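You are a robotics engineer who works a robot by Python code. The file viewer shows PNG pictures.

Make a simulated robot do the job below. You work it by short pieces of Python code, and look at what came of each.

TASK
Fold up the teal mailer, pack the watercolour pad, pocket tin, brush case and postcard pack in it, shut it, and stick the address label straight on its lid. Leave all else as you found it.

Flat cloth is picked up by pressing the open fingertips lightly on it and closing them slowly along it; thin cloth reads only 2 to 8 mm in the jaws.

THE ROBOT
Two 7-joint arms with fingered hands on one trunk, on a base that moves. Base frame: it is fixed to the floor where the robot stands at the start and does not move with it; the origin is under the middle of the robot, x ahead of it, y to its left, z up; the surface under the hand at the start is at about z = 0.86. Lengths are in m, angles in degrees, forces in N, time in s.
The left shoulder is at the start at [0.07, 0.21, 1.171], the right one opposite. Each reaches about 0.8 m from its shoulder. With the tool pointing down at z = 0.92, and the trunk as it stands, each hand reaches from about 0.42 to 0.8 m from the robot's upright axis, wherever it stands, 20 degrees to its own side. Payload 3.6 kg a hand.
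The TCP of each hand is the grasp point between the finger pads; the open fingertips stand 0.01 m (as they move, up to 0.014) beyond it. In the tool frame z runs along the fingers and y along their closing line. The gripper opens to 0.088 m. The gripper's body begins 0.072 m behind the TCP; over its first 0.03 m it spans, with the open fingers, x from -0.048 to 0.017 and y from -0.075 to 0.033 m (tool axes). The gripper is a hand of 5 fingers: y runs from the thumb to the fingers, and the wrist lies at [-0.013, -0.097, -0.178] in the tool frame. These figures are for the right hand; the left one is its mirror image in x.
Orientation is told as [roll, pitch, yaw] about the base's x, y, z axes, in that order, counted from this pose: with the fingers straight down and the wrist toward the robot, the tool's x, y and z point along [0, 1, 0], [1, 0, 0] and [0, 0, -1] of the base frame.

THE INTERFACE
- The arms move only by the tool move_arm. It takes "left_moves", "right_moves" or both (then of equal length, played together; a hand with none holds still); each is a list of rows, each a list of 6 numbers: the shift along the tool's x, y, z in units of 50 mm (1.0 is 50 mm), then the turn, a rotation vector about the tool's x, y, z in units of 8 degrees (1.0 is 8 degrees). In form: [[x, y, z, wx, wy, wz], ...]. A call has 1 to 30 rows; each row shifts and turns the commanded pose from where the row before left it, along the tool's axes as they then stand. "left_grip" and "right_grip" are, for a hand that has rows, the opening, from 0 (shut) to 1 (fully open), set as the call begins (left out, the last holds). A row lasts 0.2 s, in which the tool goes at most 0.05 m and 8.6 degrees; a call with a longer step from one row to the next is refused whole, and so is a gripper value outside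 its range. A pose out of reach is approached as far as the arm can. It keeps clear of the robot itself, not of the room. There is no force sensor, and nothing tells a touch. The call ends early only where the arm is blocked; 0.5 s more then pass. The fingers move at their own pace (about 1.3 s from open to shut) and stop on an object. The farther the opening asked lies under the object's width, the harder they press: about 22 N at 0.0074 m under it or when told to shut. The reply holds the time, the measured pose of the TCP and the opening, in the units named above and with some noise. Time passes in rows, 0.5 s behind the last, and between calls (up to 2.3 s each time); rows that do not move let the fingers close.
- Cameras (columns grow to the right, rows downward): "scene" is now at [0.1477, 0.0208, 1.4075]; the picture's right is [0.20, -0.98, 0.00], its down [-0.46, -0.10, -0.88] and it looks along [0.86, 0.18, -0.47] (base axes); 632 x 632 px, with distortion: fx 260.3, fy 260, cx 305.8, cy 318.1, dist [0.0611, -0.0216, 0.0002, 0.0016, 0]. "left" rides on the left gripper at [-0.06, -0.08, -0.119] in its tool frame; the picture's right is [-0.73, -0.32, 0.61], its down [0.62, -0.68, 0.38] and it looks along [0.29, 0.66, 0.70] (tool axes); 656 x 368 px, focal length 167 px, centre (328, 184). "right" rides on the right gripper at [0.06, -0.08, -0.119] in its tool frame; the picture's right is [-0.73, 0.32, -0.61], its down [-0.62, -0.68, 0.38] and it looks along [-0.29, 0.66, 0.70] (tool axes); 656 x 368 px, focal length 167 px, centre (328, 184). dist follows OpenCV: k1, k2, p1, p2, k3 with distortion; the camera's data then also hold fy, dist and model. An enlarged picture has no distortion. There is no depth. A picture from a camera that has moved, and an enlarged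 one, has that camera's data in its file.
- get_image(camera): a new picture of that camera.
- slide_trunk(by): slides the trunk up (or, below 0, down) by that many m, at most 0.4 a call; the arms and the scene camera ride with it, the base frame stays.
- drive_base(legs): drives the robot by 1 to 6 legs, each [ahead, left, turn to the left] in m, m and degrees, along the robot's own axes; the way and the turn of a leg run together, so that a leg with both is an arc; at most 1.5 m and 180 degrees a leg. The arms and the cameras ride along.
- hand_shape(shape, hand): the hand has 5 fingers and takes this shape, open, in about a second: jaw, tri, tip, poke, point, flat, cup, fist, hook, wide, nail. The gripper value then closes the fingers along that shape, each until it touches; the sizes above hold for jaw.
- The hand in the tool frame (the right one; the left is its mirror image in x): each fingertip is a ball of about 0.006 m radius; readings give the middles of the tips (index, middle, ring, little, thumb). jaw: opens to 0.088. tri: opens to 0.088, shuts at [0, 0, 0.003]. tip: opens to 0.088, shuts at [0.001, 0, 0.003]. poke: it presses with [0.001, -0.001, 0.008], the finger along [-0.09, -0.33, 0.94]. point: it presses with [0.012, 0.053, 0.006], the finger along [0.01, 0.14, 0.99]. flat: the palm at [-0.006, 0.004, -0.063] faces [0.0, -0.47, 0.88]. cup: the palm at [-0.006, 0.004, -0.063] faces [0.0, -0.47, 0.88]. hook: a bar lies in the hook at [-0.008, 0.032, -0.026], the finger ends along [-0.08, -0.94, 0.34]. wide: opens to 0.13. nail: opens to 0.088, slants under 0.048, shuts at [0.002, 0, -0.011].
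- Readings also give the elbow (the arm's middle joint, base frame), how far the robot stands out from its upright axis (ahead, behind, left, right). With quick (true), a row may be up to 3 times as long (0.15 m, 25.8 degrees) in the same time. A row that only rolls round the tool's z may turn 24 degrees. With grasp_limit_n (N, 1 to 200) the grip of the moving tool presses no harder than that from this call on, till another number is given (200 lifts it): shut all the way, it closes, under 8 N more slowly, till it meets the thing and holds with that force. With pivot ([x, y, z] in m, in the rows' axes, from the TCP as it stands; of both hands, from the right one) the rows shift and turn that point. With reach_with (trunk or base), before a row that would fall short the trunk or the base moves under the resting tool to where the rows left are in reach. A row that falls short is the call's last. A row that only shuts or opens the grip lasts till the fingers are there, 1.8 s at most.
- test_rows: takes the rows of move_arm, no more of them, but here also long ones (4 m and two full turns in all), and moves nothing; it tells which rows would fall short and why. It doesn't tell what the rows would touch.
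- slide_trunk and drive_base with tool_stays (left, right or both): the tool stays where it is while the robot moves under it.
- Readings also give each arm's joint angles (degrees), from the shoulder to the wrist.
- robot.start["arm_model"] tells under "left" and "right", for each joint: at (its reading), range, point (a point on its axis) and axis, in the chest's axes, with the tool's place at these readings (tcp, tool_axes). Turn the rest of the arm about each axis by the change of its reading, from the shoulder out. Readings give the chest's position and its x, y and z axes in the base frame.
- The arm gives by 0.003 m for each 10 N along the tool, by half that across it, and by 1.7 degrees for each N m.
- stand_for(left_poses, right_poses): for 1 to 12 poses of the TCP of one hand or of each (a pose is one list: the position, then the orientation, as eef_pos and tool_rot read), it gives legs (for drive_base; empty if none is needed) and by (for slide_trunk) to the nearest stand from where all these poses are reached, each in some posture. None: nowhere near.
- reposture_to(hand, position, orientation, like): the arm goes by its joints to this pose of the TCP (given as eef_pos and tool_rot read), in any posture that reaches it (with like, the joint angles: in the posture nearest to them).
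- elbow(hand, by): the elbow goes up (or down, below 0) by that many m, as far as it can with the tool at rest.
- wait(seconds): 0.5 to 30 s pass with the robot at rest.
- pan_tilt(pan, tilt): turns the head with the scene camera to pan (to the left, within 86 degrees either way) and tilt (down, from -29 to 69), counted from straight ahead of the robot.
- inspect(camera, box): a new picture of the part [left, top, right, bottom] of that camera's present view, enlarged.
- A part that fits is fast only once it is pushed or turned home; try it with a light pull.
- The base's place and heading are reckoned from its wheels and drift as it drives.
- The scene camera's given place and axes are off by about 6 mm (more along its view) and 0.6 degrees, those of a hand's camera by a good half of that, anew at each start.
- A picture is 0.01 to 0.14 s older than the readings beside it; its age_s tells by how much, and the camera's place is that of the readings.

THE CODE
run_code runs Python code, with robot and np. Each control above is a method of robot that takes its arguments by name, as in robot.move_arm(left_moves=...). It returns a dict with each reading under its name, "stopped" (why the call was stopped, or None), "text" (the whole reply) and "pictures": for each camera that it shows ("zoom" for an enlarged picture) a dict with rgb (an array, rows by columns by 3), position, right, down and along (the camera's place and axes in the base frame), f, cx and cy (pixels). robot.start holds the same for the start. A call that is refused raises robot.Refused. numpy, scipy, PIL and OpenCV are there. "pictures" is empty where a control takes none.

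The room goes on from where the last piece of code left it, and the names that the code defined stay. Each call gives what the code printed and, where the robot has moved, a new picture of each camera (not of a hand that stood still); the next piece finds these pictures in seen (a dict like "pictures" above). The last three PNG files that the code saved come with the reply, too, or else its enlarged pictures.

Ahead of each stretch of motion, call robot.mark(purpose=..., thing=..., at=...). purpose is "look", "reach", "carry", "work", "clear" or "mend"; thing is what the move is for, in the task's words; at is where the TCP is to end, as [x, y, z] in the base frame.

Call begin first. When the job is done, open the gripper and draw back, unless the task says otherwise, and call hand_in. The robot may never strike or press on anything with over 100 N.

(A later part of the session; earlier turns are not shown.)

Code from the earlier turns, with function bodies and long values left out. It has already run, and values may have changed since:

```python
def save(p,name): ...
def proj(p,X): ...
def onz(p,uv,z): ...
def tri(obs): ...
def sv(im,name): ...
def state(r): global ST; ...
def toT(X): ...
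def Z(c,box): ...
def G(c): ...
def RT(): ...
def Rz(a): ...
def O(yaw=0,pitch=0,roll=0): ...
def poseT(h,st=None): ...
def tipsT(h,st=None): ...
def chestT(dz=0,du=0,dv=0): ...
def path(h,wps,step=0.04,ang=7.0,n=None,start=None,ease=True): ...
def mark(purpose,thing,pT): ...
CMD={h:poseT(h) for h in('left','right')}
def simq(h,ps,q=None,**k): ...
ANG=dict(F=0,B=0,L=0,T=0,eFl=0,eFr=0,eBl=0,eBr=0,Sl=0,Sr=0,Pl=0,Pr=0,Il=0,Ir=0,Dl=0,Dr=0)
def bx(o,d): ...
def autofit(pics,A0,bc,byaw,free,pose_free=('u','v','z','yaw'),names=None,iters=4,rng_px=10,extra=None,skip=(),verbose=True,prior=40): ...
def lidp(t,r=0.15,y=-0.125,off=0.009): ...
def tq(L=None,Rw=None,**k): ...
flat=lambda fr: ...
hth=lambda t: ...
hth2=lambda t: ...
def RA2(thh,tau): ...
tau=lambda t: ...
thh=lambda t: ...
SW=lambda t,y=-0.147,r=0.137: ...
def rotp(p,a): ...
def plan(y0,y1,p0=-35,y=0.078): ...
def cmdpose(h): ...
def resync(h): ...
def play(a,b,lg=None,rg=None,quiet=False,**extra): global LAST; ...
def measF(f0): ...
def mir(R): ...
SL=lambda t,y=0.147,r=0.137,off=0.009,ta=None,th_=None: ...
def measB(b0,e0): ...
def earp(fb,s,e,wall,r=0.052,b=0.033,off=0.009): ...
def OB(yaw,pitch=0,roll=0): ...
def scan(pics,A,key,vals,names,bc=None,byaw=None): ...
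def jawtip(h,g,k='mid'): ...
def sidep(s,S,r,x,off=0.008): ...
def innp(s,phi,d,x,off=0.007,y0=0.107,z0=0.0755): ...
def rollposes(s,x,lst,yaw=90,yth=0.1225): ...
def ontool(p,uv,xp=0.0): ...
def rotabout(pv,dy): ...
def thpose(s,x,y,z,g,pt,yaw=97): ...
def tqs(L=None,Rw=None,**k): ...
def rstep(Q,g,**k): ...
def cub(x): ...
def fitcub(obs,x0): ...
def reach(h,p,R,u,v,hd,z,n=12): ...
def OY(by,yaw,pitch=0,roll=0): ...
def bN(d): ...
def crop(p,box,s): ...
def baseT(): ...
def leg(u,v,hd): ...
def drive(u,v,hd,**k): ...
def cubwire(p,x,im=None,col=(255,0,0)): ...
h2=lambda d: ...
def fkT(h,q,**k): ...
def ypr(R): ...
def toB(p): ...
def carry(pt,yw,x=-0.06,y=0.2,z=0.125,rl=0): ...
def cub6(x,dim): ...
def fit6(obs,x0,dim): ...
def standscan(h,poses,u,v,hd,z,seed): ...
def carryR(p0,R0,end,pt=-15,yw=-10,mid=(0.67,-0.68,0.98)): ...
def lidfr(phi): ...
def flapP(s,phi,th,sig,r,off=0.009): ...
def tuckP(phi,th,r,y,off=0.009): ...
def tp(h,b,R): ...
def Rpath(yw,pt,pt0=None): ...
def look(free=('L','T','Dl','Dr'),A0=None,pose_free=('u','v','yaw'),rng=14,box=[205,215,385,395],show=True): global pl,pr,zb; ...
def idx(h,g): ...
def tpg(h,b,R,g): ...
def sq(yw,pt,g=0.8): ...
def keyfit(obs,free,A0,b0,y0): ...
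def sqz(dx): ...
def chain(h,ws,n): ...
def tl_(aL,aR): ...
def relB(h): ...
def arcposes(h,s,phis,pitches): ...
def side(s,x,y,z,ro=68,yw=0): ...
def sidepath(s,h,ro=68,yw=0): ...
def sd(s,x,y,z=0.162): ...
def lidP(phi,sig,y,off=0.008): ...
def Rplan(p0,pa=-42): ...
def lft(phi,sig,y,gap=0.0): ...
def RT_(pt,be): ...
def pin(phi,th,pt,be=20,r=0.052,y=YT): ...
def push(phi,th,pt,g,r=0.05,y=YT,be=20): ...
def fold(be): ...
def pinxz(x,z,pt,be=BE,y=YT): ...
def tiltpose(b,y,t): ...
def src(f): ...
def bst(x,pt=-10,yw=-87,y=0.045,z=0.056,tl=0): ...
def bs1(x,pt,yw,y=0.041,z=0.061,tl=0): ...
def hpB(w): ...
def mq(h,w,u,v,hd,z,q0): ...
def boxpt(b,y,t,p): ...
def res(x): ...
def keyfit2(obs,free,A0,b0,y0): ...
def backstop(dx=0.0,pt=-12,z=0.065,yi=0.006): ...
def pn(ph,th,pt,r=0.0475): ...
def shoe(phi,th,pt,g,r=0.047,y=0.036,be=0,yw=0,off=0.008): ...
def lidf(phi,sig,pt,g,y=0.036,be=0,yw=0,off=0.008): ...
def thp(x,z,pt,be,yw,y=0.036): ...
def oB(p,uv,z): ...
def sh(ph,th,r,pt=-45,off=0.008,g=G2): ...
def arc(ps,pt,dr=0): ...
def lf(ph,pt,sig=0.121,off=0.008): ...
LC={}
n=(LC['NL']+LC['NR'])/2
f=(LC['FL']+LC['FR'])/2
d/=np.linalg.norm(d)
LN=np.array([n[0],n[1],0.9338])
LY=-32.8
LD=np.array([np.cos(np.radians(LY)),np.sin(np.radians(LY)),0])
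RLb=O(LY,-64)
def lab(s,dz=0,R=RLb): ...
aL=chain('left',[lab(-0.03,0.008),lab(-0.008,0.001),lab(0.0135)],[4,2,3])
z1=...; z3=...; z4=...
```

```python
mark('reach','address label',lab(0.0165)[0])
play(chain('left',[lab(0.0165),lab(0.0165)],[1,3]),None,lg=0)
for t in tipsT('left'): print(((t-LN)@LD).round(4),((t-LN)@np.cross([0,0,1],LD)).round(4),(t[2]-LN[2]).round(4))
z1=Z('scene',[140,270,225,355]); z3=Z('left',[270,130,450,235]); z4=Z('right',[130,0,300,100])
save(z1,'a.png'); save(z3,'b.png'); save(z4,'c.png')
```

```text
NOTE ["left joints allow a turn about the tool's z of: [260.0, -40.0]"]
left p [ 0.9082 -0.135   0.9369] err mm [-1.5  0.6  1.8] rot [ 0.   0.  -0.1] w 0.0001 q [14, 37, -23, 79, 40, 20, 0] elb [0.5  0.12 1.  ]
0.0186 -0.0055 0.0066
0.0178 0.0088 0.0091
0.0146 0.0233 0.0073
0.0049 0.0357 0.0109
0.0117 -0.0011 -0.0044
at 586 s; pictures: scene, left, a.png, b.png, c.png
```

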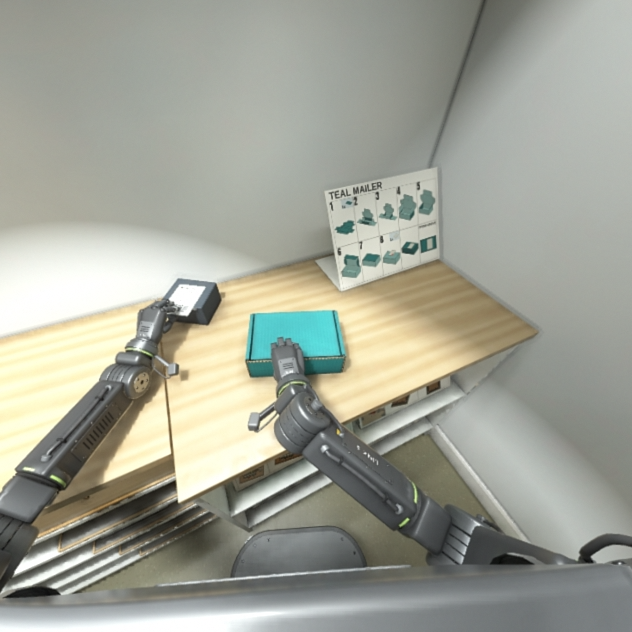

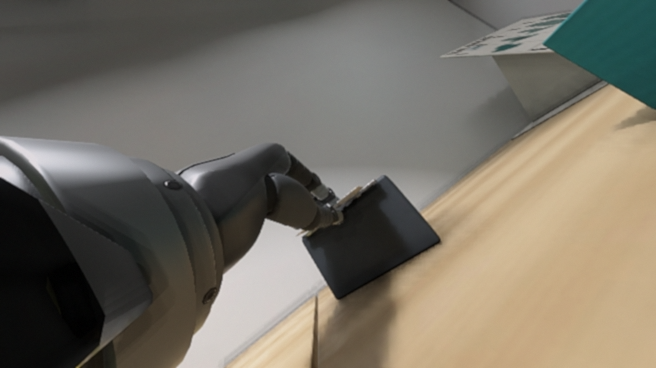

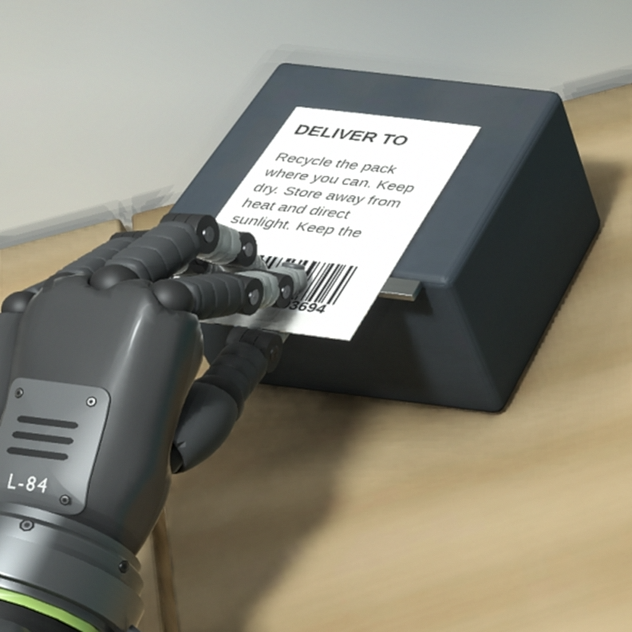

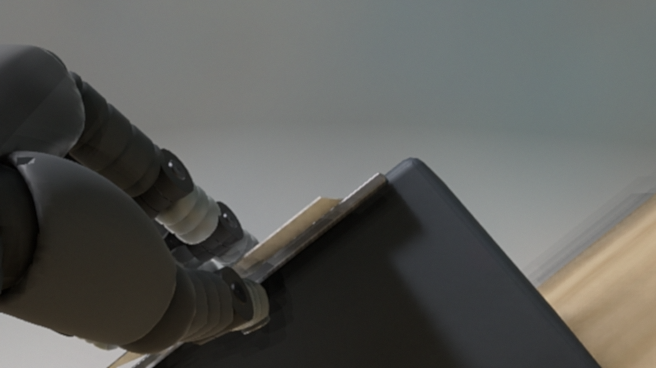

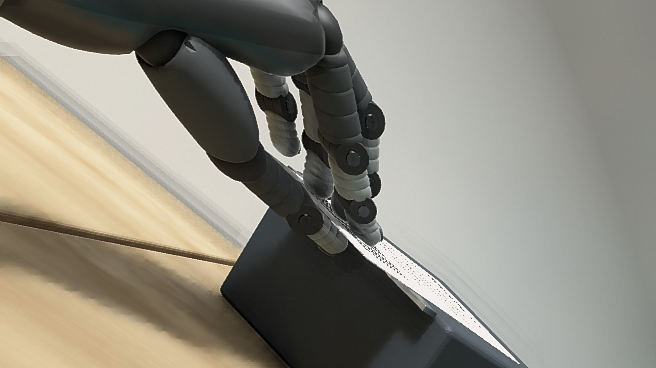

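```python
aL=chain('left',[lab(0.016,0.010),lab(0.012,0.032)],[3,4])
mark('carry','address label',aL[-1][0]); play(aL,None)
for t in tipsT('left'): print(((t-LN)@LD).round(4),((t-LN)@np.cross([0,0,1],LD)).round(4),(t[2]-LN[2]).round(4))
z1=Z('scene',[140,260,225,345]); z3=Z('left',[270,130,450,235]); z4=Z('right',[130,0,300,100])
save(z1,'a.png'); save(z3,'b.png'); save(z4,'c.png')
```

```text
NOTE ["left joints allow a turn about the tool's z of: [260.0, -40.0]"]
left p [ 0.9046 -0.1341  0.9664] err mm [-1.2 -1.  -0.7] rot [ 0.   0.2 -0.1] w 0.0001 q [11, 38, -18, 86, 42, 14, -3] elb [0.49 0.13 1.  ]
0.0143 -0.0061 0.0353
0.0132 0.0085 0.0349
0.0072 0.0217 0.0337
-0.0013 0.0347 0.0385
0.0085 -0.0026 0.0305
at 588 s; pictures: scene, left, a.png, b.png, c.png
```

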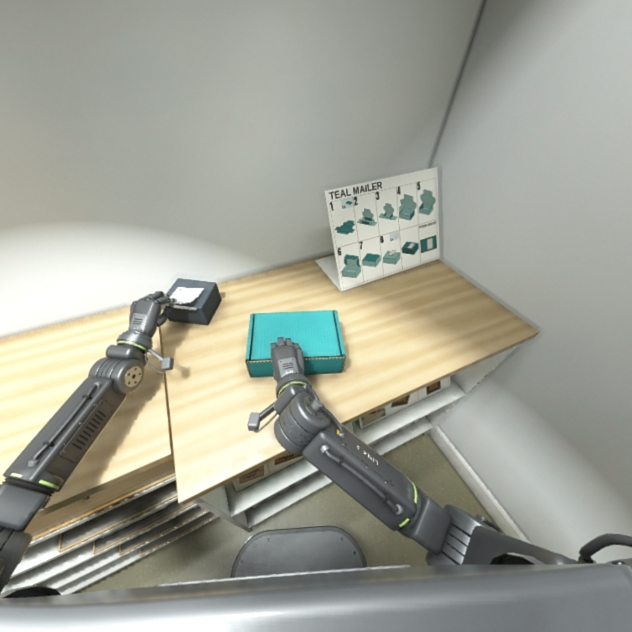

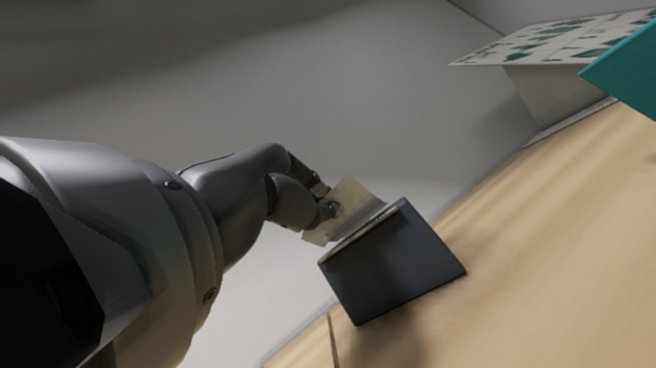

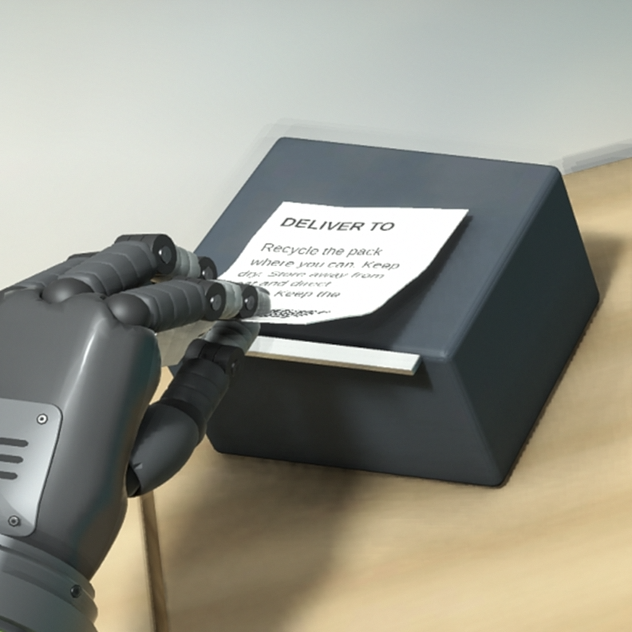

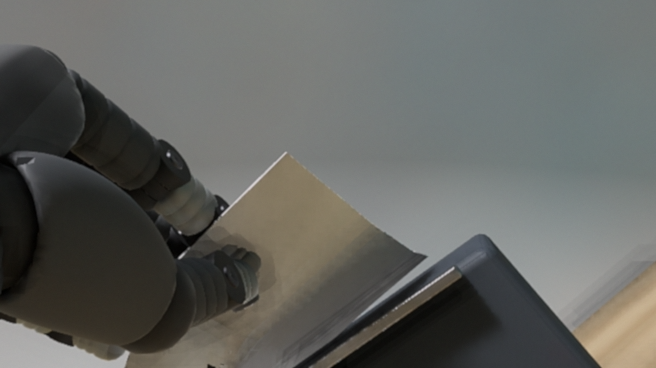

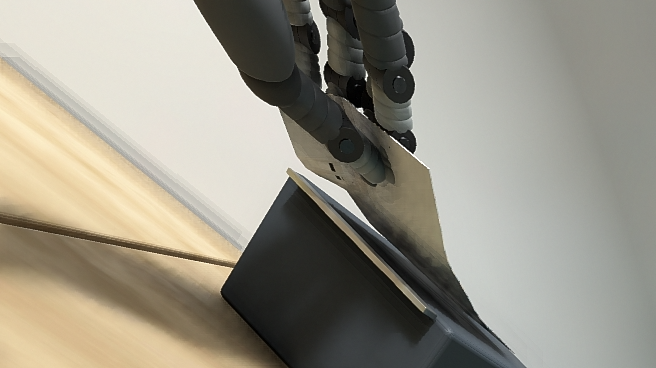

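```python
BC=np.array([0.7083,-0.3882,0.86]); BYAW=-21.7
YL=-0.0196
def lpin(x,z,pt,y=YL,yw=0,ro=0): R=OB(yw,pt,ro); return (bx(BC,[x,y,z])-R@[0,0,0.003],R)
def rpr(x,z,yw=75,pt=-10,y=YL,g=0.0): R=OB(yw,pt); return (bx(BC,[x,y,z])-R@[-0.002,0.006+0.044*g,0.003],R)
c0,C0=chestT(); hd=baseT()[2]; qR=ST['right_joint angles']; qL=ST['left_joint angles']
for yw in (45,60,75,90):
    print(yw,[mq('right',rpr(x,0.083,yw,pt),c0[0],c0[1],hd,c0[2],[40,30,-30,90,-40,-50,50]) for x,pt in((0.045,0),(-0.045,0),(0.045,-20))])
for pt in(-64,-72,-80):
    print(pt,[mq('left',lpin(x,z,pt),c0[0],c0[1],hd,c0[2],qL) for x,z in((-0.035,0.19),(-0.04,0.10))], 'wrist',(lpin(-0.04,0.10,pt)[0]+lpin(-0.04,0.10,pt)[1]@[0.013,-0.097,-0.178]).round(3))
for nm,uv in (('FL',(284,202)),('FR',(469,209))):
    X=toT(onz(z1,np.array([uv],float),0.9355))[0]; print(nm,((X-LN)@LD).round(4),((X-LN)@np.cross([0,0,1],LD)).round(4))
```

```text
45 [(12.21, [51, 22, -51, 87, 50, -69, 2]), (13.77, [51, 35, -64, 110, 48, -67, 22]), (41.07, [47, 34, -59, 96, 48, -40, 9])]
60 [(17.92, [58, 25, -60, 81, 68, -63, -16]), (13.13, [48, 33, -57, 106, 59, -68, -1]), (50.95, [61, 37, -76, 87, 87, -30, -23])]
75 [(19.42, [65, 25, -69, 73, 87, -62, -37]), (18.3, [56, 35, -65, 100, 76, -63, -20]), (41.47, [66, 34, -80, 75, 118, -40, -59])]
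90 [(15.78, [71, 22, -77, 62, 103, -65, -58]), (18.96, [64, 34, -74, 92, 92, -62, -40]), (23.26, [68, 26, -79, 59, 129, -58, -79])]
-64 [(10.96, [-4, -12, -37, 113, -81, -33, 57]), (12.75, [-9, -10, -34, 100, -110, -31, 91])] wrist [ 0.478 -0.304  0.952]
-72 [(13.1, [-4, -10, -37, 109, -103, -31, 80]), (4.79, [-13, -18, -25, 95, 27, 28, -52])] wrist [ 0.481 -0.305  0.924]
-80 [(6.88, [-9, -16, -30, 104, 38, 26, -65]), (6.97, [-9, -16, -26, 88, 18, 39, -42])] wrist [ 0.487 -0.307  0.896]
FL 0.0999 0.0353
FR 0.1069 -0.0367
at 588 s; pictures: none, as the robot has not moved
```

```python
pL,RL=CMD['left']; pR,RR=CMD['right']
wL=[(pL+np.array([0,0,0.04])-0.008*LD,RL),(pL+np.array([0,0,0.085])-0.05*LD,O(-32,-65)),lpin(-0.035,0.19,-68,y=0.06,yw=-4),lpin(-0.035,0.185,-68)]
wR=[(pR+np.array([0,0,0.03]),RR),(bx(BC,[-0.05,-0.07,0.15]),OB(35,-30)),rpr(0.02,0.15,70,-22,y=-0.16)]
aR=path('right',wR,step=0.035,ang=7); aL=path('left',wL,step=0.03,ang=7)
print(len(aL),len(aR))
N=len(aL); aR=aR+[aR[-1]]*(N-len(aR))
print(tl_(aL,aR)); 
ext=[lpin(-0.038,0.14,-68),lpin(-0.042,0.10,-68),lpin(-0.09,0.10,-66)]
print(tqs(L=wL+ext)[0]); simq('left',path('left',wL+ext))
```

```text
17 11
True
False
0 [ 11  38 -16  90  42  10  -3] 0.0 [0.49 0.13 1.  ]
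3 [ -1  26   3 113  39  -8 -10] 0.0 [0.42 0.11 0.96]
6 [ -6   0  -2 123  21 -14 -20] 0.0 [ 0.35 -0.01  0.93]
9 [-15 -19 -16 123 -12  -6 -11] 0.0 [ 0.27 -0.09  0.95]
12 [  -9  -13  -34  106 -110  -27   86] 0.0 [ 0.3  -0.08  0.94]
15 [ -15   -6  -40  106 -116  -36   95] 0.0 [ 0.28 -0.03  0.93]
at 588 s; pictures: scene
```

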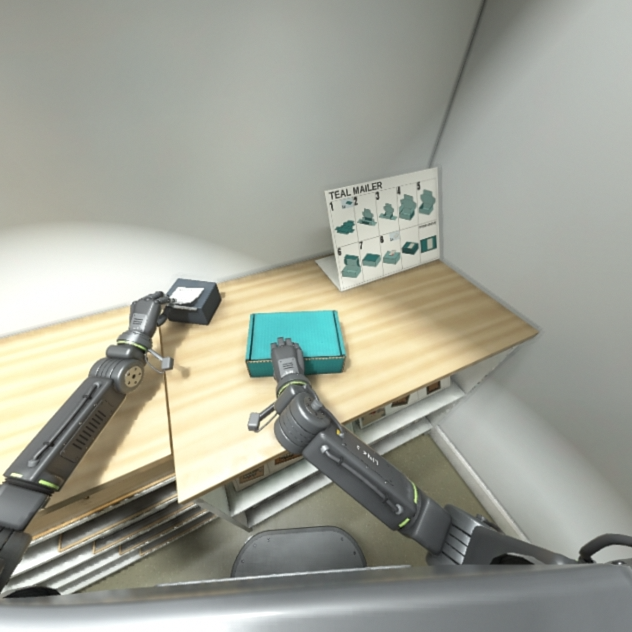

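```python
ok,r=tqs(L=wL+ext); print(r['text'][:700])
bu,bv,bh=baseT(); B0=np.array([bu,bv,0])
def emu(w,da): return (B0+Rz(-da)@(w[0]-B0),Rz(-da)@w[1])
lift=[(pL+np.array([0,0,0.04])-0.008*LD,RL),(pL+np.array([0,0,0.085])-0.05*LD,O(-32,-65))]
for da in (-12,-18,-24):
    ws=lift+[emu(w,da) for w in [lpin(-0.035,0.185,-68)]+ext]
    print(da,tqs(L=ws)[0]); simq('left',path('left',ws)[-4:])
    wr=[(pR+np.array([0,0,0.05]),RR)]+[emu(w,da) for w in [rpr(0.02,0.15,70,-22,y=-0.16),rpr(0.045,0.083,70,-5),rpr(-0.045,0.083,70,-5)]]
    print('  R',tqs(Rw=wr)[0]); simq('right',path('right',wr)[-4:])
```

```text
left hand would fall short: row 10, 11, 12, 13, 14, 15, 16 (row 10: the arm would meet the other arm; short by 0.031 m and 1.0 degrees; the last pose is in reach with the trunk moved by 0.05 m; with reach_with the robot looks for a place from which the rows are in reach)
left fingertips at the last pose, as now bent (base frame): [[0.721, -0.086, 0.964], [0.718, -0.071, 0.963], [0.712, -0.058, 0.962], [0.703, -0.046, 0.966], [0.715, -0.082, 0.959]]
-12 False
0 [-17 -20 -19 113  53  20 -81] 0.0 [ 0.26 -0.09  0.95]
3 [-25 -12 -25 112  50  31 -75] 0.0 [ 0.23 -0.04  0.95]
  R True
0 [ 65   9 -66  61  86 -59 -43] 0.0 [ 0.45 -0.52  1.11]
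3 [ 60  21 -71  90  77 -57 -22] 0.0 [ 0.41 -0.57  1.09]
-18 False
0 [-20 -19 -14 117  53  21 -81] 0.0 [ 0.25 -0.08  0.95]
3 [-27 -12 -21 116  50  32 -74] 0.0 [ 0.22 -0.04  0.96]
  R True
0 [ 67  -2 -68  49  89 -60 -50] 0.0 [ 0.48 -0.47  1.13]
3 [ 62  12 -74  83  79 -57 -27] 0.0 [ 0.44 -0.54  1.1 ]
-24 False
0 [-21 -16 -12 122  63  24 -89] 0.0 [ 0.25 -0.06  0.95]
3 [-29  -8 -19 119  57  37 -78] 0.0 [ 0.22 -0.02  0.96]
  R True
0 [ 70 -16 -67  31  92 -62 -60] 0.0 [ 0.49 -0.4   1.15]
3 [ 64   4 -75  76  82 -58 -32] 0.0 [ 0.46 -0.5   1.1 ]
at 588 s; pictures: scene
```

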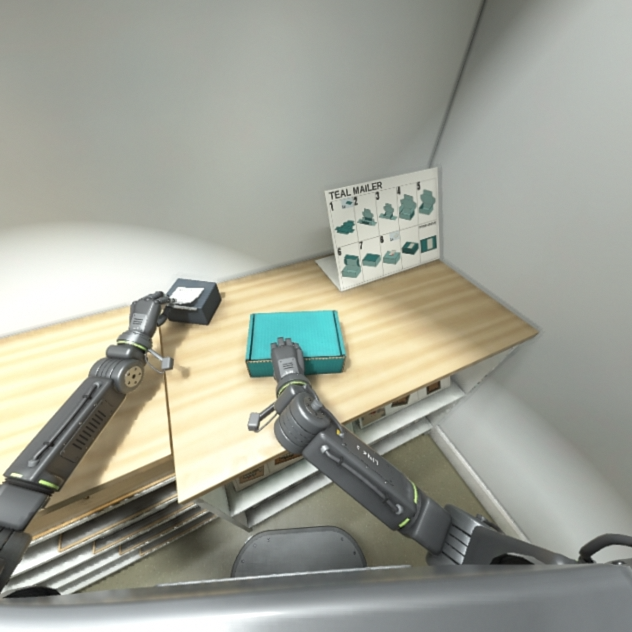

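```python
aL2=path('left',wL,step=0.04,ang=8,ease=False); eL=path('left',ext,start=aL2[-1],step=0.02,ease=False)
aR2=path('right',wR,step=0.045,ang=8,ease=False)
aR2=aR2+[aR2[-1]]*(len(aL2)-len(aR2))
eR=path('right',[rpr(0.04,0.11,70,-12,y=-0.05),rpr(0.04,0.083,70,-8)],start=aR2[-1],n=len(eL),ease=False)
print(len(aL2),len(eL)); print(tl_(aL2+eL,aR2+eR))
```

```text
12 7
True
at 588 s; pictures: scene
```

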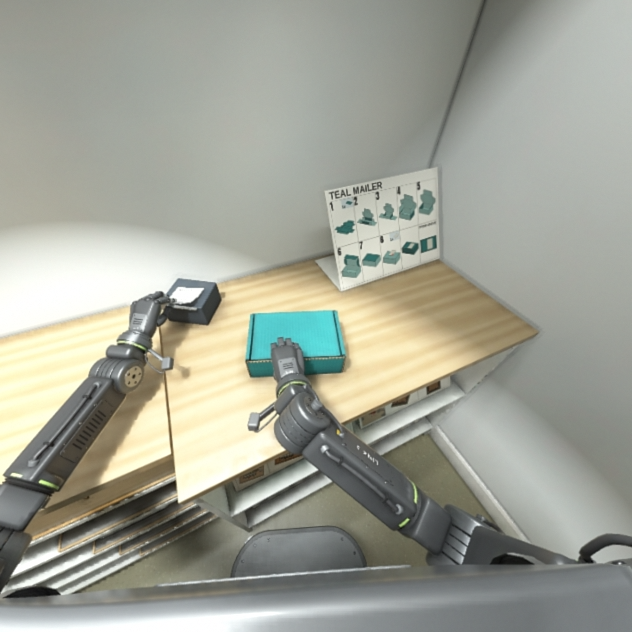

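```python
wL1=[(pL+np.array([0,0,0.04])-0.008*LD,RL),(pL+np.array([0,0,0.08])-0.05*LD,O(-32,-65)),lpin(0.0,0.185,-68,y=0.17,yw=-5)]
aL=path('left',wL1,step=0.028,ang=7); aR=path('right',wR,step=0.035,ang=7)
N=max(len(aL),len(aR)); aL=path('left',wL1,step=0.028,n=N); aR=path('right',wR,step=0.035,n=N)
if tl_(aL,aR):
    mark('carry','address label',aL[-1][0]); play(aL,aR)
    z1=Z('scene',[190,270,290,370]); z2=Z('scene',[230,280,360,410]); z3=Z('left',[260,130,460,330]); save(z1,'a.png'); save(z2,'b.png'); save(z3,'c.png')
```

```text
NOTE ["left joints allow a turn about the tool's z of: [240.0, 0.0]", "right joints allow a turn about the tool's z of: [210.0, -50.0]"]
left p [ 0.7679 -0.2278  1.047 ] err mm [-0.8  1.2  0.9] rot [0.2 0.3 0.1] w 0.0001 q [-7, -2, -3, 123, 18, -11, -19] elb [ 0.34 -0.02  0.93]
right p [ 0.6609 -0.546   1.0114] err mm [-0.9  1.9  0.9] rot [0.  0.2 0.3] w 0.0471 q [50, 52, -48, 90, 110, -56, -54] elb [ 0.27 -0.67  1.11]
at 592 s; pictures: scene, right, left, a.png, b.png, c.png
```

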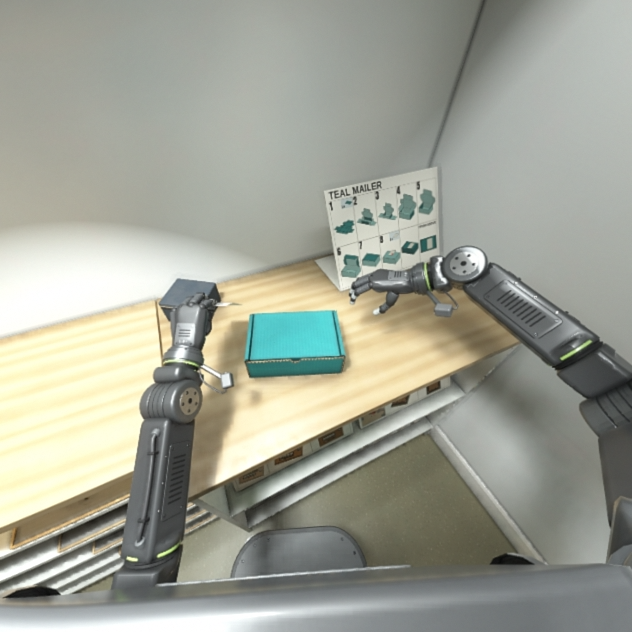

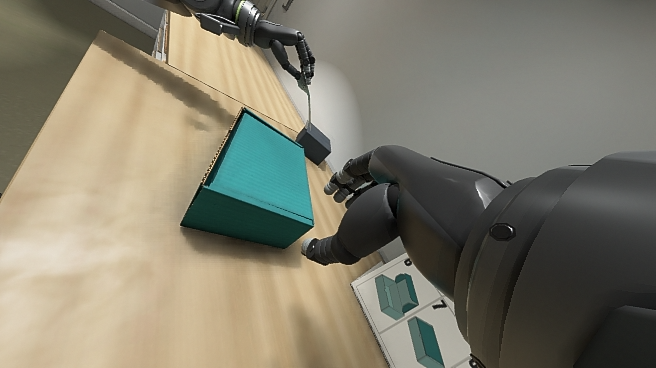

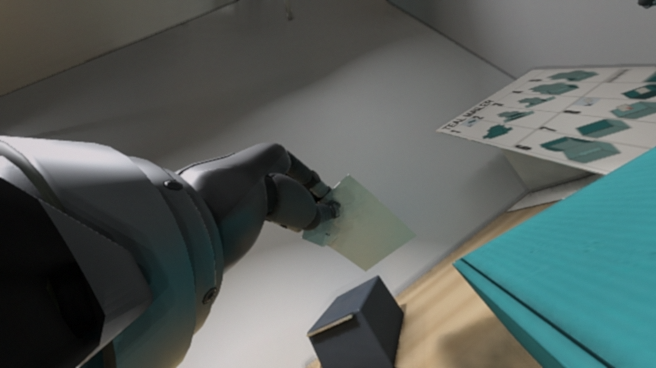

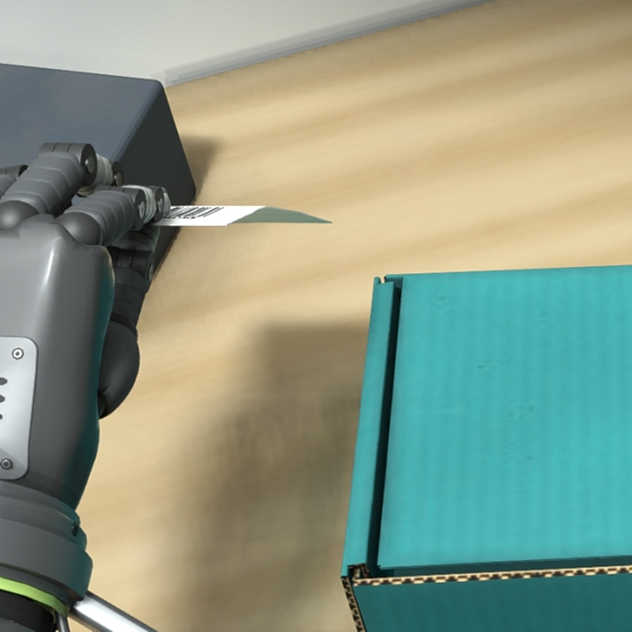

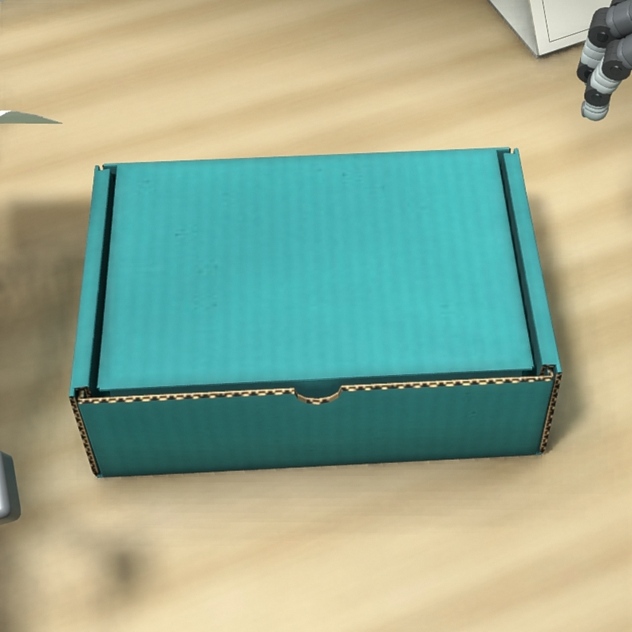

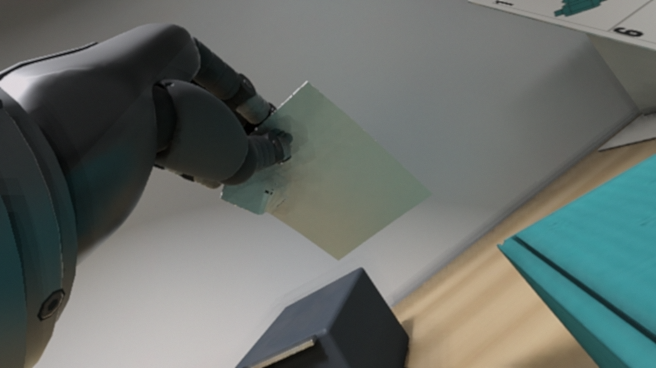

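```python
z1=Z('scene',[195,280,255,340]); z3=Z('left',[280,165,480,277]); z4=Z('right',[250,55,390,134]); save(z1,'a.png'); save(z3,'b.png'); save(z4,'c.png')
pl=G('left'); pr=G('right')
ANG.update({'L':92.7,'T':86,'Dl':89,'Dr':89})
A,b,y=autofit([z2,pl,pr],ANG,BC,BYAW,[],pose_free=('u','v','yaw'),rng_px=7,iters=5,skip=('T','Dl','Dr','eFl','eFr','eBl','eBr','Il','Ir'))
```

```text
{} [ 0.7088 -0.3874  0.86  ] -21.02 n 318 med 0.83
at 592 s; pictures: a.png, b.png, c.png
```

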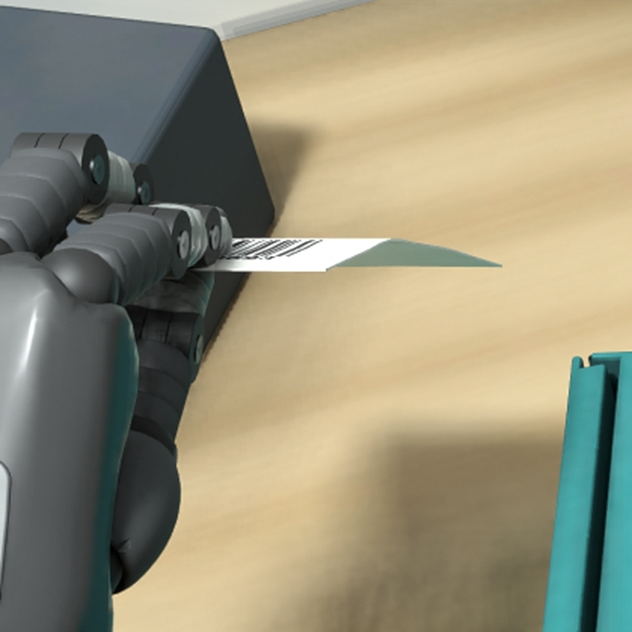

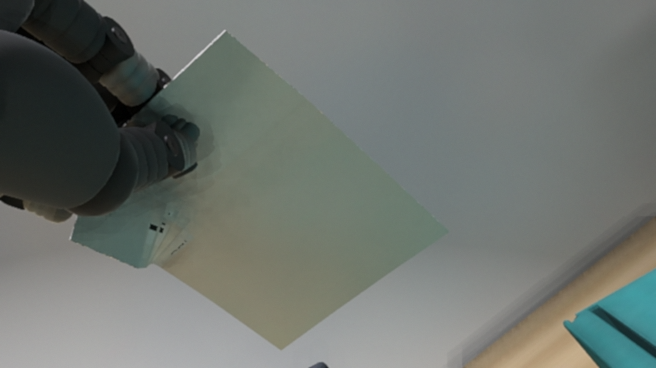

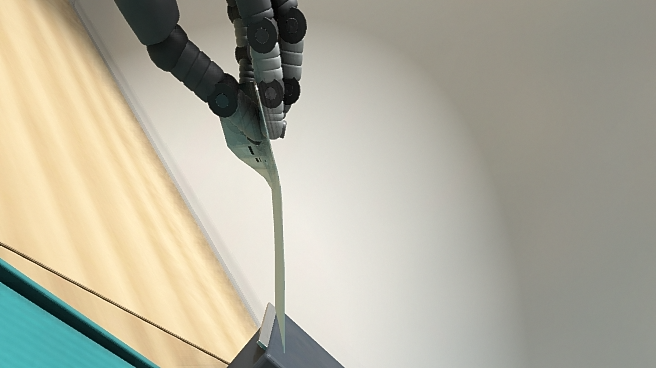

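```python
BC=b.copy(); BYAW=y
LH={}
pLm,RLm=poseT('left')
for nm,o in {'FR':[(z3,(449,231)),(z1,(502,266)),(z4,(285,353))],'NR':[(z3,(226,30)),(z1,(326,271))],'FL':[(z3,(282,350)),(z4,(279,305))],'NL':[(z3,(70,239)),(z4,(221,118))],'kinkL':[(z3,(140,268)),(z4,(227,147))]}.items():
    X,e=tri([(p,np.array([uv],float)) for p,uv in o]); X=toT(X)[0]; LH[nm]=X; print(nm,toB(X).round(4),e,(RLm.T@(X-pLm)).round(4))
for a_,b_ in (('FR','NR'),('FR','FL'),('NR','NL'),('FL','NL')):
    d=toB(LH[a_])-toB(LH[b_]); print(a_,b_,np.linalg.norm(d).round(4),'yaw',np.degrees(np.arctan2(d[1],d[0])).round(1),'slope',np.degrees(np.arcsin(d[2]/np.linalg.norm(d))).round(1))
print(toB(pLm))
```

```text
FR [0.0637 0.123  0.12  ] [0.0015, 0.0021, 0.0011] [-0.0406 -0.0353  0.0903]
NR [-0.0166  0.1358  0.1979] [0.0011, 0.0011] [-0.0356  0.0058 -0.0144]
FL [0.0727 0.199  0.1173] [0.0015, 0.0015] [ 0.0359 -0.0372  0.0928]
NL [-0.0101  0.2048  0.1762] [0.0047, 0.0047] [ 0.0337 -0.0143 -0.0064]
kinkL [0.0001 0.1973 0.1644] [0.0, 0.0] [ 0.0272 -0.0211  0.0081]
FR NR 0.1126 yaw -9.1 slope -43.8
FR FL 0.0766 yaw -96.8 slope 2.0
NR NL 0.0726 yaw -95.4 slope 17.3
FL NL 0.1018 yaw -4.0 slope -35.4
[-0.0021  0.1701  0.187 ]
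at 592 s; pictures: none, as the robot has not moved
```

```python
FE=np.array([-0.0024,-0.0362,0.0915]); ZL=0.0765; XF=0.0615
RP=OB(1.8,-68,0)
def fe(dz,dx=0.0): return (bx(BC,[XF+dx,YL,ZL+dz])-RP@FE,RP)
aL=path('left',[(fe(0.035)[0]+Rz(BYAW)@np.array([0,0.03,0]),RP),fe(0.012)],step=0.028)
print(toB(fe(0.012)[0]))
if tl_(aL,None):
    mark('carry','address label',aL[-1][0]); play(aL,None)
    z1=Z('scene',[255,290,345,380]); z3=Z('left',[280,165,480,277]); z4=Z('right',[200,70,380,171]); save(z1,'a.png'); save(z3,'b.png'); save(z4,'c.png')
```

```text
[-0.0098 -0.0194  0.1563]
NOTE ["left joints allow a turn about the tool's z of: [230.0, -30.0]"]
left p [ 0.6925 -0.4032  1.0168] err mm [-0.1 -1.2  0.5] rot [ 0.  -0.  -0.4] w 0.0001 q [18, 8, -59, 102, -79, -62, 81] elb [ 0.46 -0.04  0.95]
at 596 s; pictures: scene, left, a.png, b.png, c.png
```

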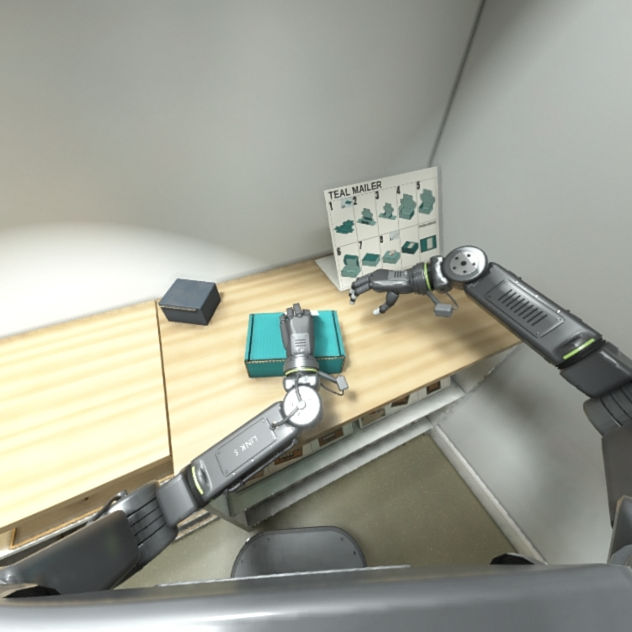

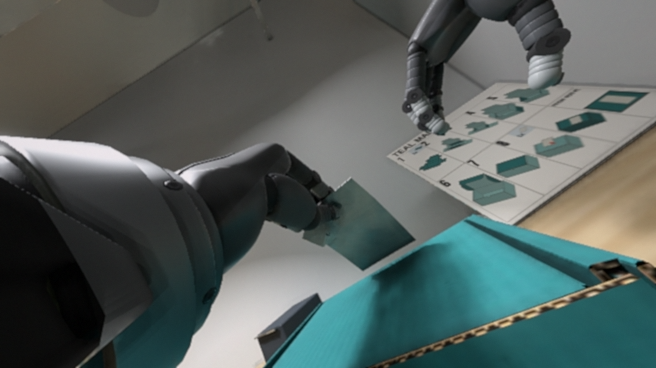

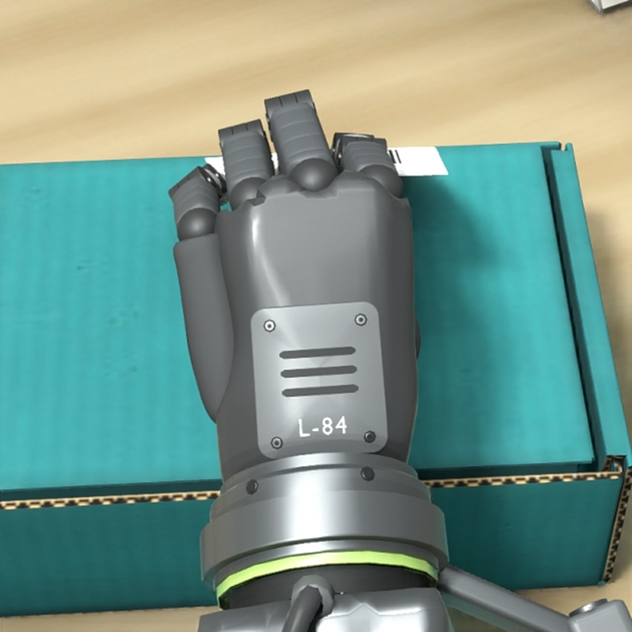

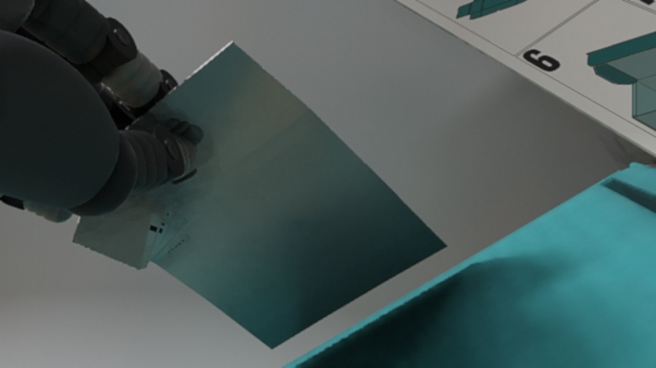

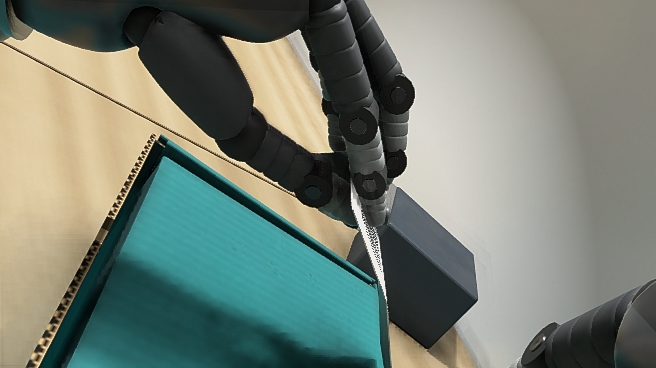

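```python
z4=Z('right',[235,115,365,188]); z3=Z('left',[280,165,480,277]); pl=G('left'); pr=G('right')
save(z3,'b.png'); sv(np.clip(255*(z4['rgb']/255.)**0.6,0,255).astype(np.uint8),'c.png')
```

```text
at 596 s; pictures: b.png, c.png
```

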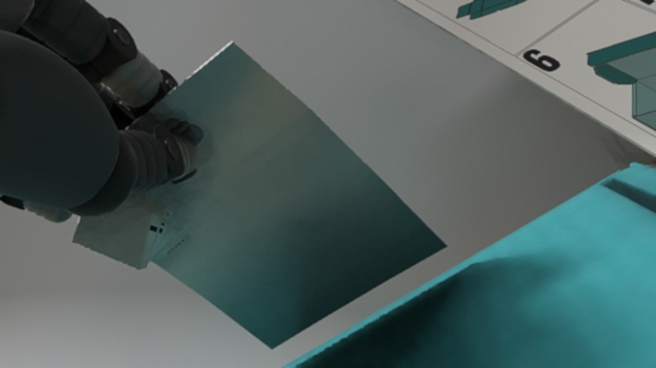

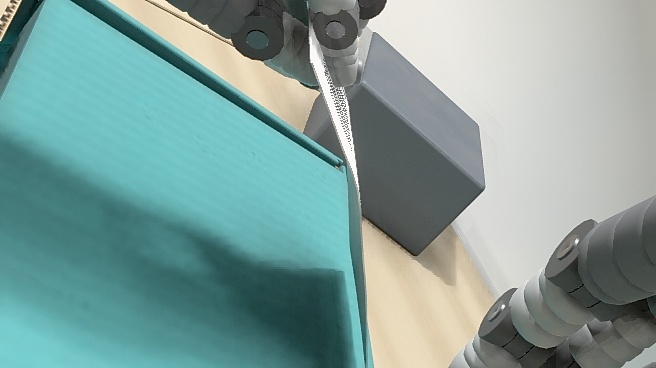

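```python
z5=Z('right',[235,150,385,234]); sv(np.clip(255*(z5['rgb']/255.)**0.6,0,255).astype(np.uint8),'c.png')
pLm,RLm=poseT('left')
for k,v in {'FR':[-0.0406,-0.0353,0.0903],'FL':[0.0359,-0.0372,0.0928],'NR':[-0.0356,0.0058,-0.0144]}.items():
    X=RT()@(pLm+RLm@np.array(v)); print(k,proj(z5,X[None]).round(0),proj(z3,X[None]).round(0),proj(z4,X[None]).round(0))
```

```text
FR [[328. 188.]] [[452. 229.]] [[378. 393.]]
FL [[305.  71.]] [[279. 344.]] [[352. 258.]]
NR [[280. -98.]] [[229.  30.]] [[323.  63.]]
at 596 s; pictures: c.png
```

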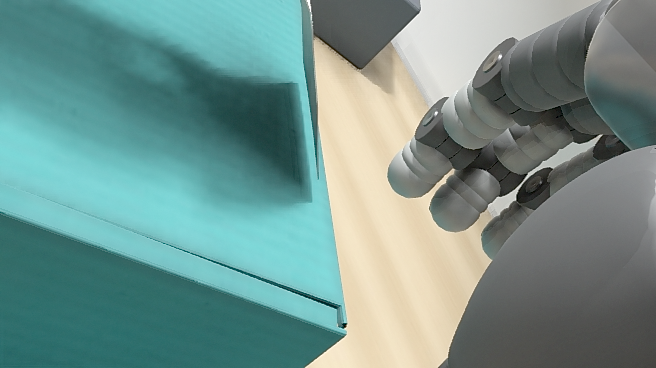

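```python
for nm,o in {'FR':[(z3,(447,246)),(z5,(318,181))],'FL':[(z3,(272,349)),(z5,(304,69))],'NR':[(z3,(234,41)),(z1,(447,174))]}.items():
    X,e=tri([(p,np.array([uv],float)) for p,uv in o]); X=toT(X)[0]; LH[nm]=X; print(nm,toB(X).round(4),e,(RLm.T@(X-pLm)).round(4))
for a_,b_ in (('FR','NR'),('FR','FL')):
    d=toB(LH[a_])-toB(LH[b_]); print(a_,b_,np.linalg.norm(d).round(4),'yaw',np.degrees(np.arctan2(d[1],d[0])).round(1),'slope',np.degrees(np.arcsin(d[2]/np.linalg.norm(d))).round(1))
s1=oB(z5,(297,83),ZL); s2=oB(z5,(312,202),ZL); print(s1,s2,np.degrees(np.arctan2(*(s2-s1)[1::-1])))
h1=oB(z4,(346,167),ZL); h2=oB(z5,(339,306),ZL); print('hinge',h1,h2,np.degrees(np.arctan2(*(h2-h1)[1::-1])))
```

```text
FR [ 0.06   -0.0546  0.0873] [0.0002, 0.0002] [-0.0358 -0.0387  0.0897]
FL [0.0623 0.0208 0.0868] [0.0006, 0.0006] [ 0.0395 -0.0377  0.0938]
NR [-0.0214 -0.0563  0.1641] [0.0003, 0.0003] [-0.0354  0.002  -0.0146]
FR NR 0.112 yaw 1.2 slope -43.3
FR FL 0.0754 yaw -91.8 slope 0.4
[0.0663 0.0233 0.0765] [ 0.0661 -0.0537  0.0765] -90.17375569189483
hinge [0.0778 0.1166 0.0765] [ 0.0727 -0.101   0.0765] -91.3330487882528
at 596 s; pictures: none, as the robot has not moved
```

```python
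def lp(h,dist): return (bx(BC,[XF-dist,YL-0.002,ZL+h]),RP)
def rp2(x,z,y=YL,yw=86,pt=0): R=OB(yw,pt); return (bx(BC,[x,y,z])-R@[-0.002,0,0.003],R)
G3=0.42
wl=[lp(0.0685,0.0713),lp(0.059,0.079),lp(0.049,0.0855),lp(0.034,0.0925)]
aL=chain('left',wl+[wl[-1]],[2,1,1,3,2])
aR=path('right',[rp2(0.045,0.145,-0.09,80,-10),rp2(0.044,0.112)],n=len(aL))
if tl_(aL,aR):
    mark('carry','address label',aL[-1][0]); play(aL,aR,rg=G3)
    z1=Z('scene',[255,290,345,380]); z3=Z('left',[280,130,480,242]); z4=Z('right',[200,110,400,300]); save(z1,'a.png'); save(z3,'b.png'); save(z4,'c.png')
    print('R tips',np.round([toB(p) for p in tipsT('right')],4))
```

```text
NOTE ["left joints allow a turn about the tool's z of: [230.0, -40.0]", "right joints allow a turn about the tool's z of: [160.0, -30.0]"]
left p [ 0.6722 -0.3959  0.9692] err mm [ 0.1  0.5 -1.3] rot [ 0.1  0.1 -0.1] w 0.0001 q [15, 8, -62, 97, -86, -64, 90] elb [ 0.45 -0.03  0.94]
right p [ 0.7401 -0.4191  0.9751] err mm [-0.9  1.5  0.1] rot [-0.2  0.1 -0.2] w 0.0377 q [69, 22, -67, 69, 93, -70, -48] elb [ 0.42 -0.59  1.14]
R tips [[ 0.0373  0.0067  0.112 ]
 [ 0.0509  0.0048  0.1112]
 [ 0.0661  0.0048  0.1142]
 [ 0.0785  0.0058  0.1247]
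 [ 0.0392 -0.0427  0.1129]]
at 598 s; pictures: scene, right, left, a.png, b.png, c.png
```

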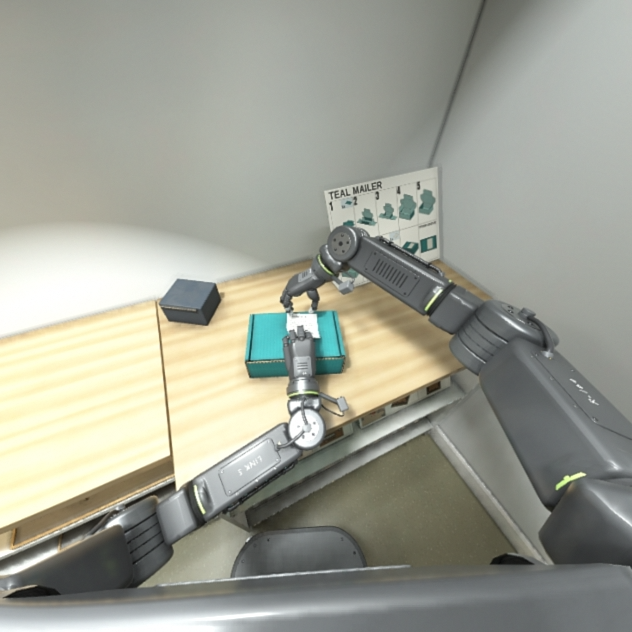

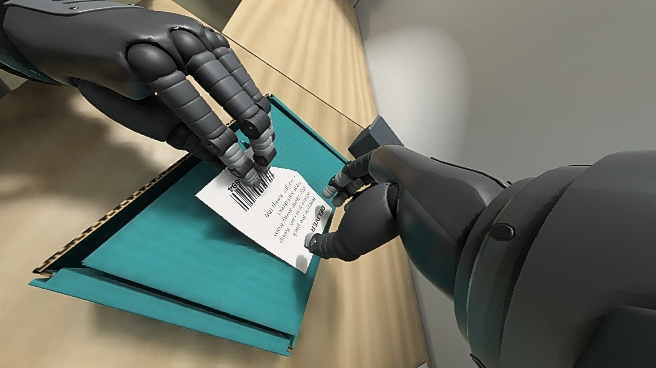

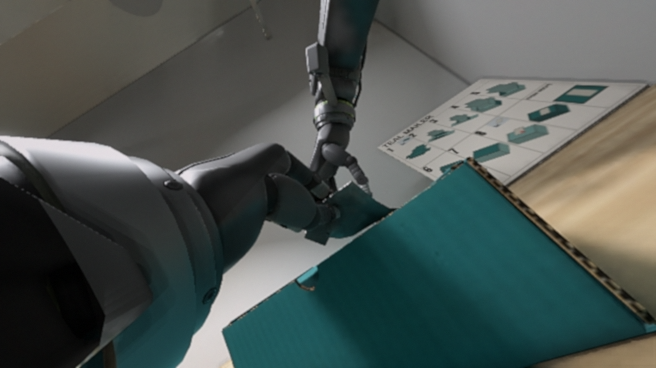

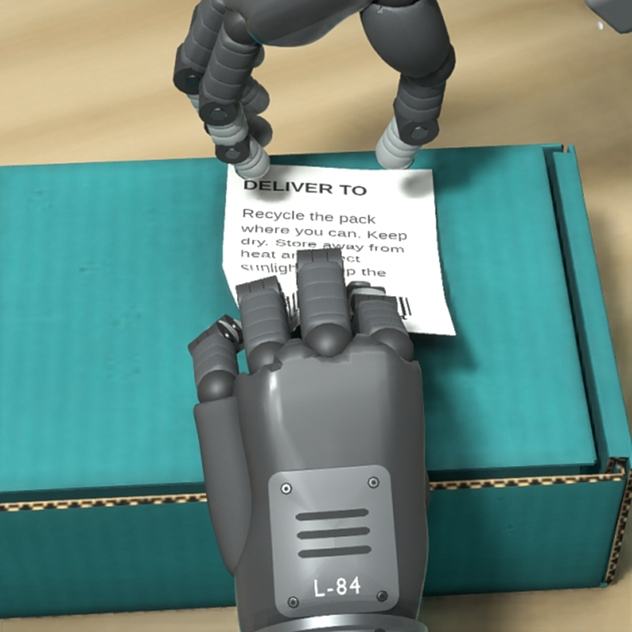

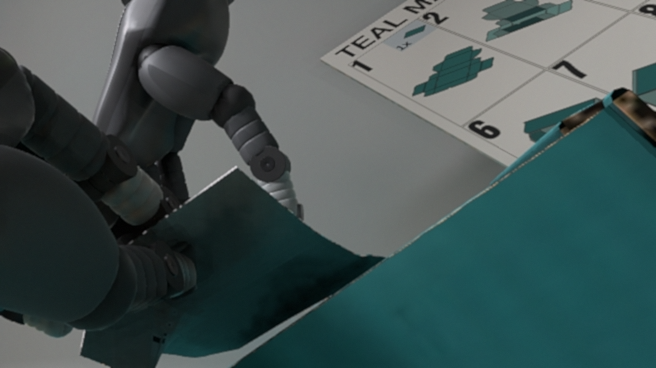

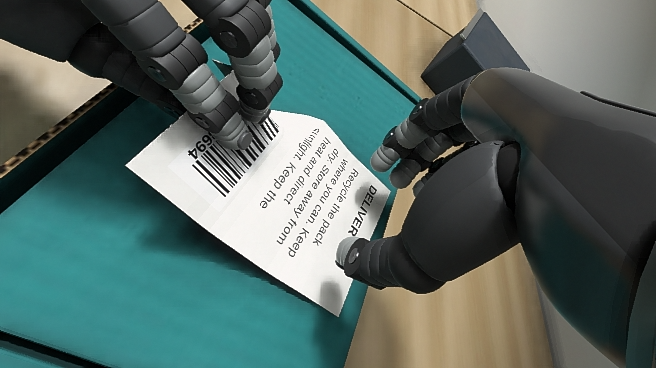

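```python
for nm,o in {'FR':[(z1,(433,170)),(z4,(338,318))],'NR':[(z1,(455,336)),(z4,(125,165)),(z3,(236,166))],'kL':[(z1,(222,264)),(z4,(314,115))]}.items():
    X,e=tri([(p,np.array([uv],float)) for p,uv in o]); X=toT(X)[0]; LH[nm]=X; print(nm,toB(X).round(4),e)
print('scene plane FL',oB(z1,(229,165),ZL).round(4),'FR',oB(z1,(433,170),ZL).round(4),'hinge',oB(z1,(0,165),ZL).round(4),oB(z1,(545,143),ZL).round(4))
print('right plane FR',oB(z4,(338,318),ZL).round(4),'far edge',oB(z4,(391,192),ZL).round(4),oB(z4,(375,230),ZL).round(4),'right edge',oB(z4,(283,283),ZL).round(4),'hinge',oB(z4,(345,366),ZL).round(4),oB(z4,(369,290),ZL).round(4))
za=Z('scene',[280,305,325,350]); zr=Z('right',[270,175,370,285]); save(za,'a.png'); save(zr,'c.png')
```

```text
FR [ 0.057  -0.0609  0.0834] [0.0014, 0.0014]
NR [-0.0449 -0.0569  0.1144] [0.0015, 0.0021, 0.0008]
kL [-0.0017  0.0154  0.1016] [0.0012, 0.0012]
scene plane FL [0.0689 0.0136 0.0765] FR [ 0.062  -0.0626  0.0765] hinge [0.0737 0.0992 0.0765] [ 0.0735 -0.1064  0.0765]
right plane FR [ 0.062  -0.0585  0.0765] far edge [0.0695 0.0209 0.0765] [ 0.0668 -0.0081  0.0765] right edge [ 0.0289 -0.0556  0.0765] hinge [ 0.0737 -0.0752  0.0765] [ 0.0746 -0.0399  0.0765]
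at 598 s; pictures: a.png, c.png
```

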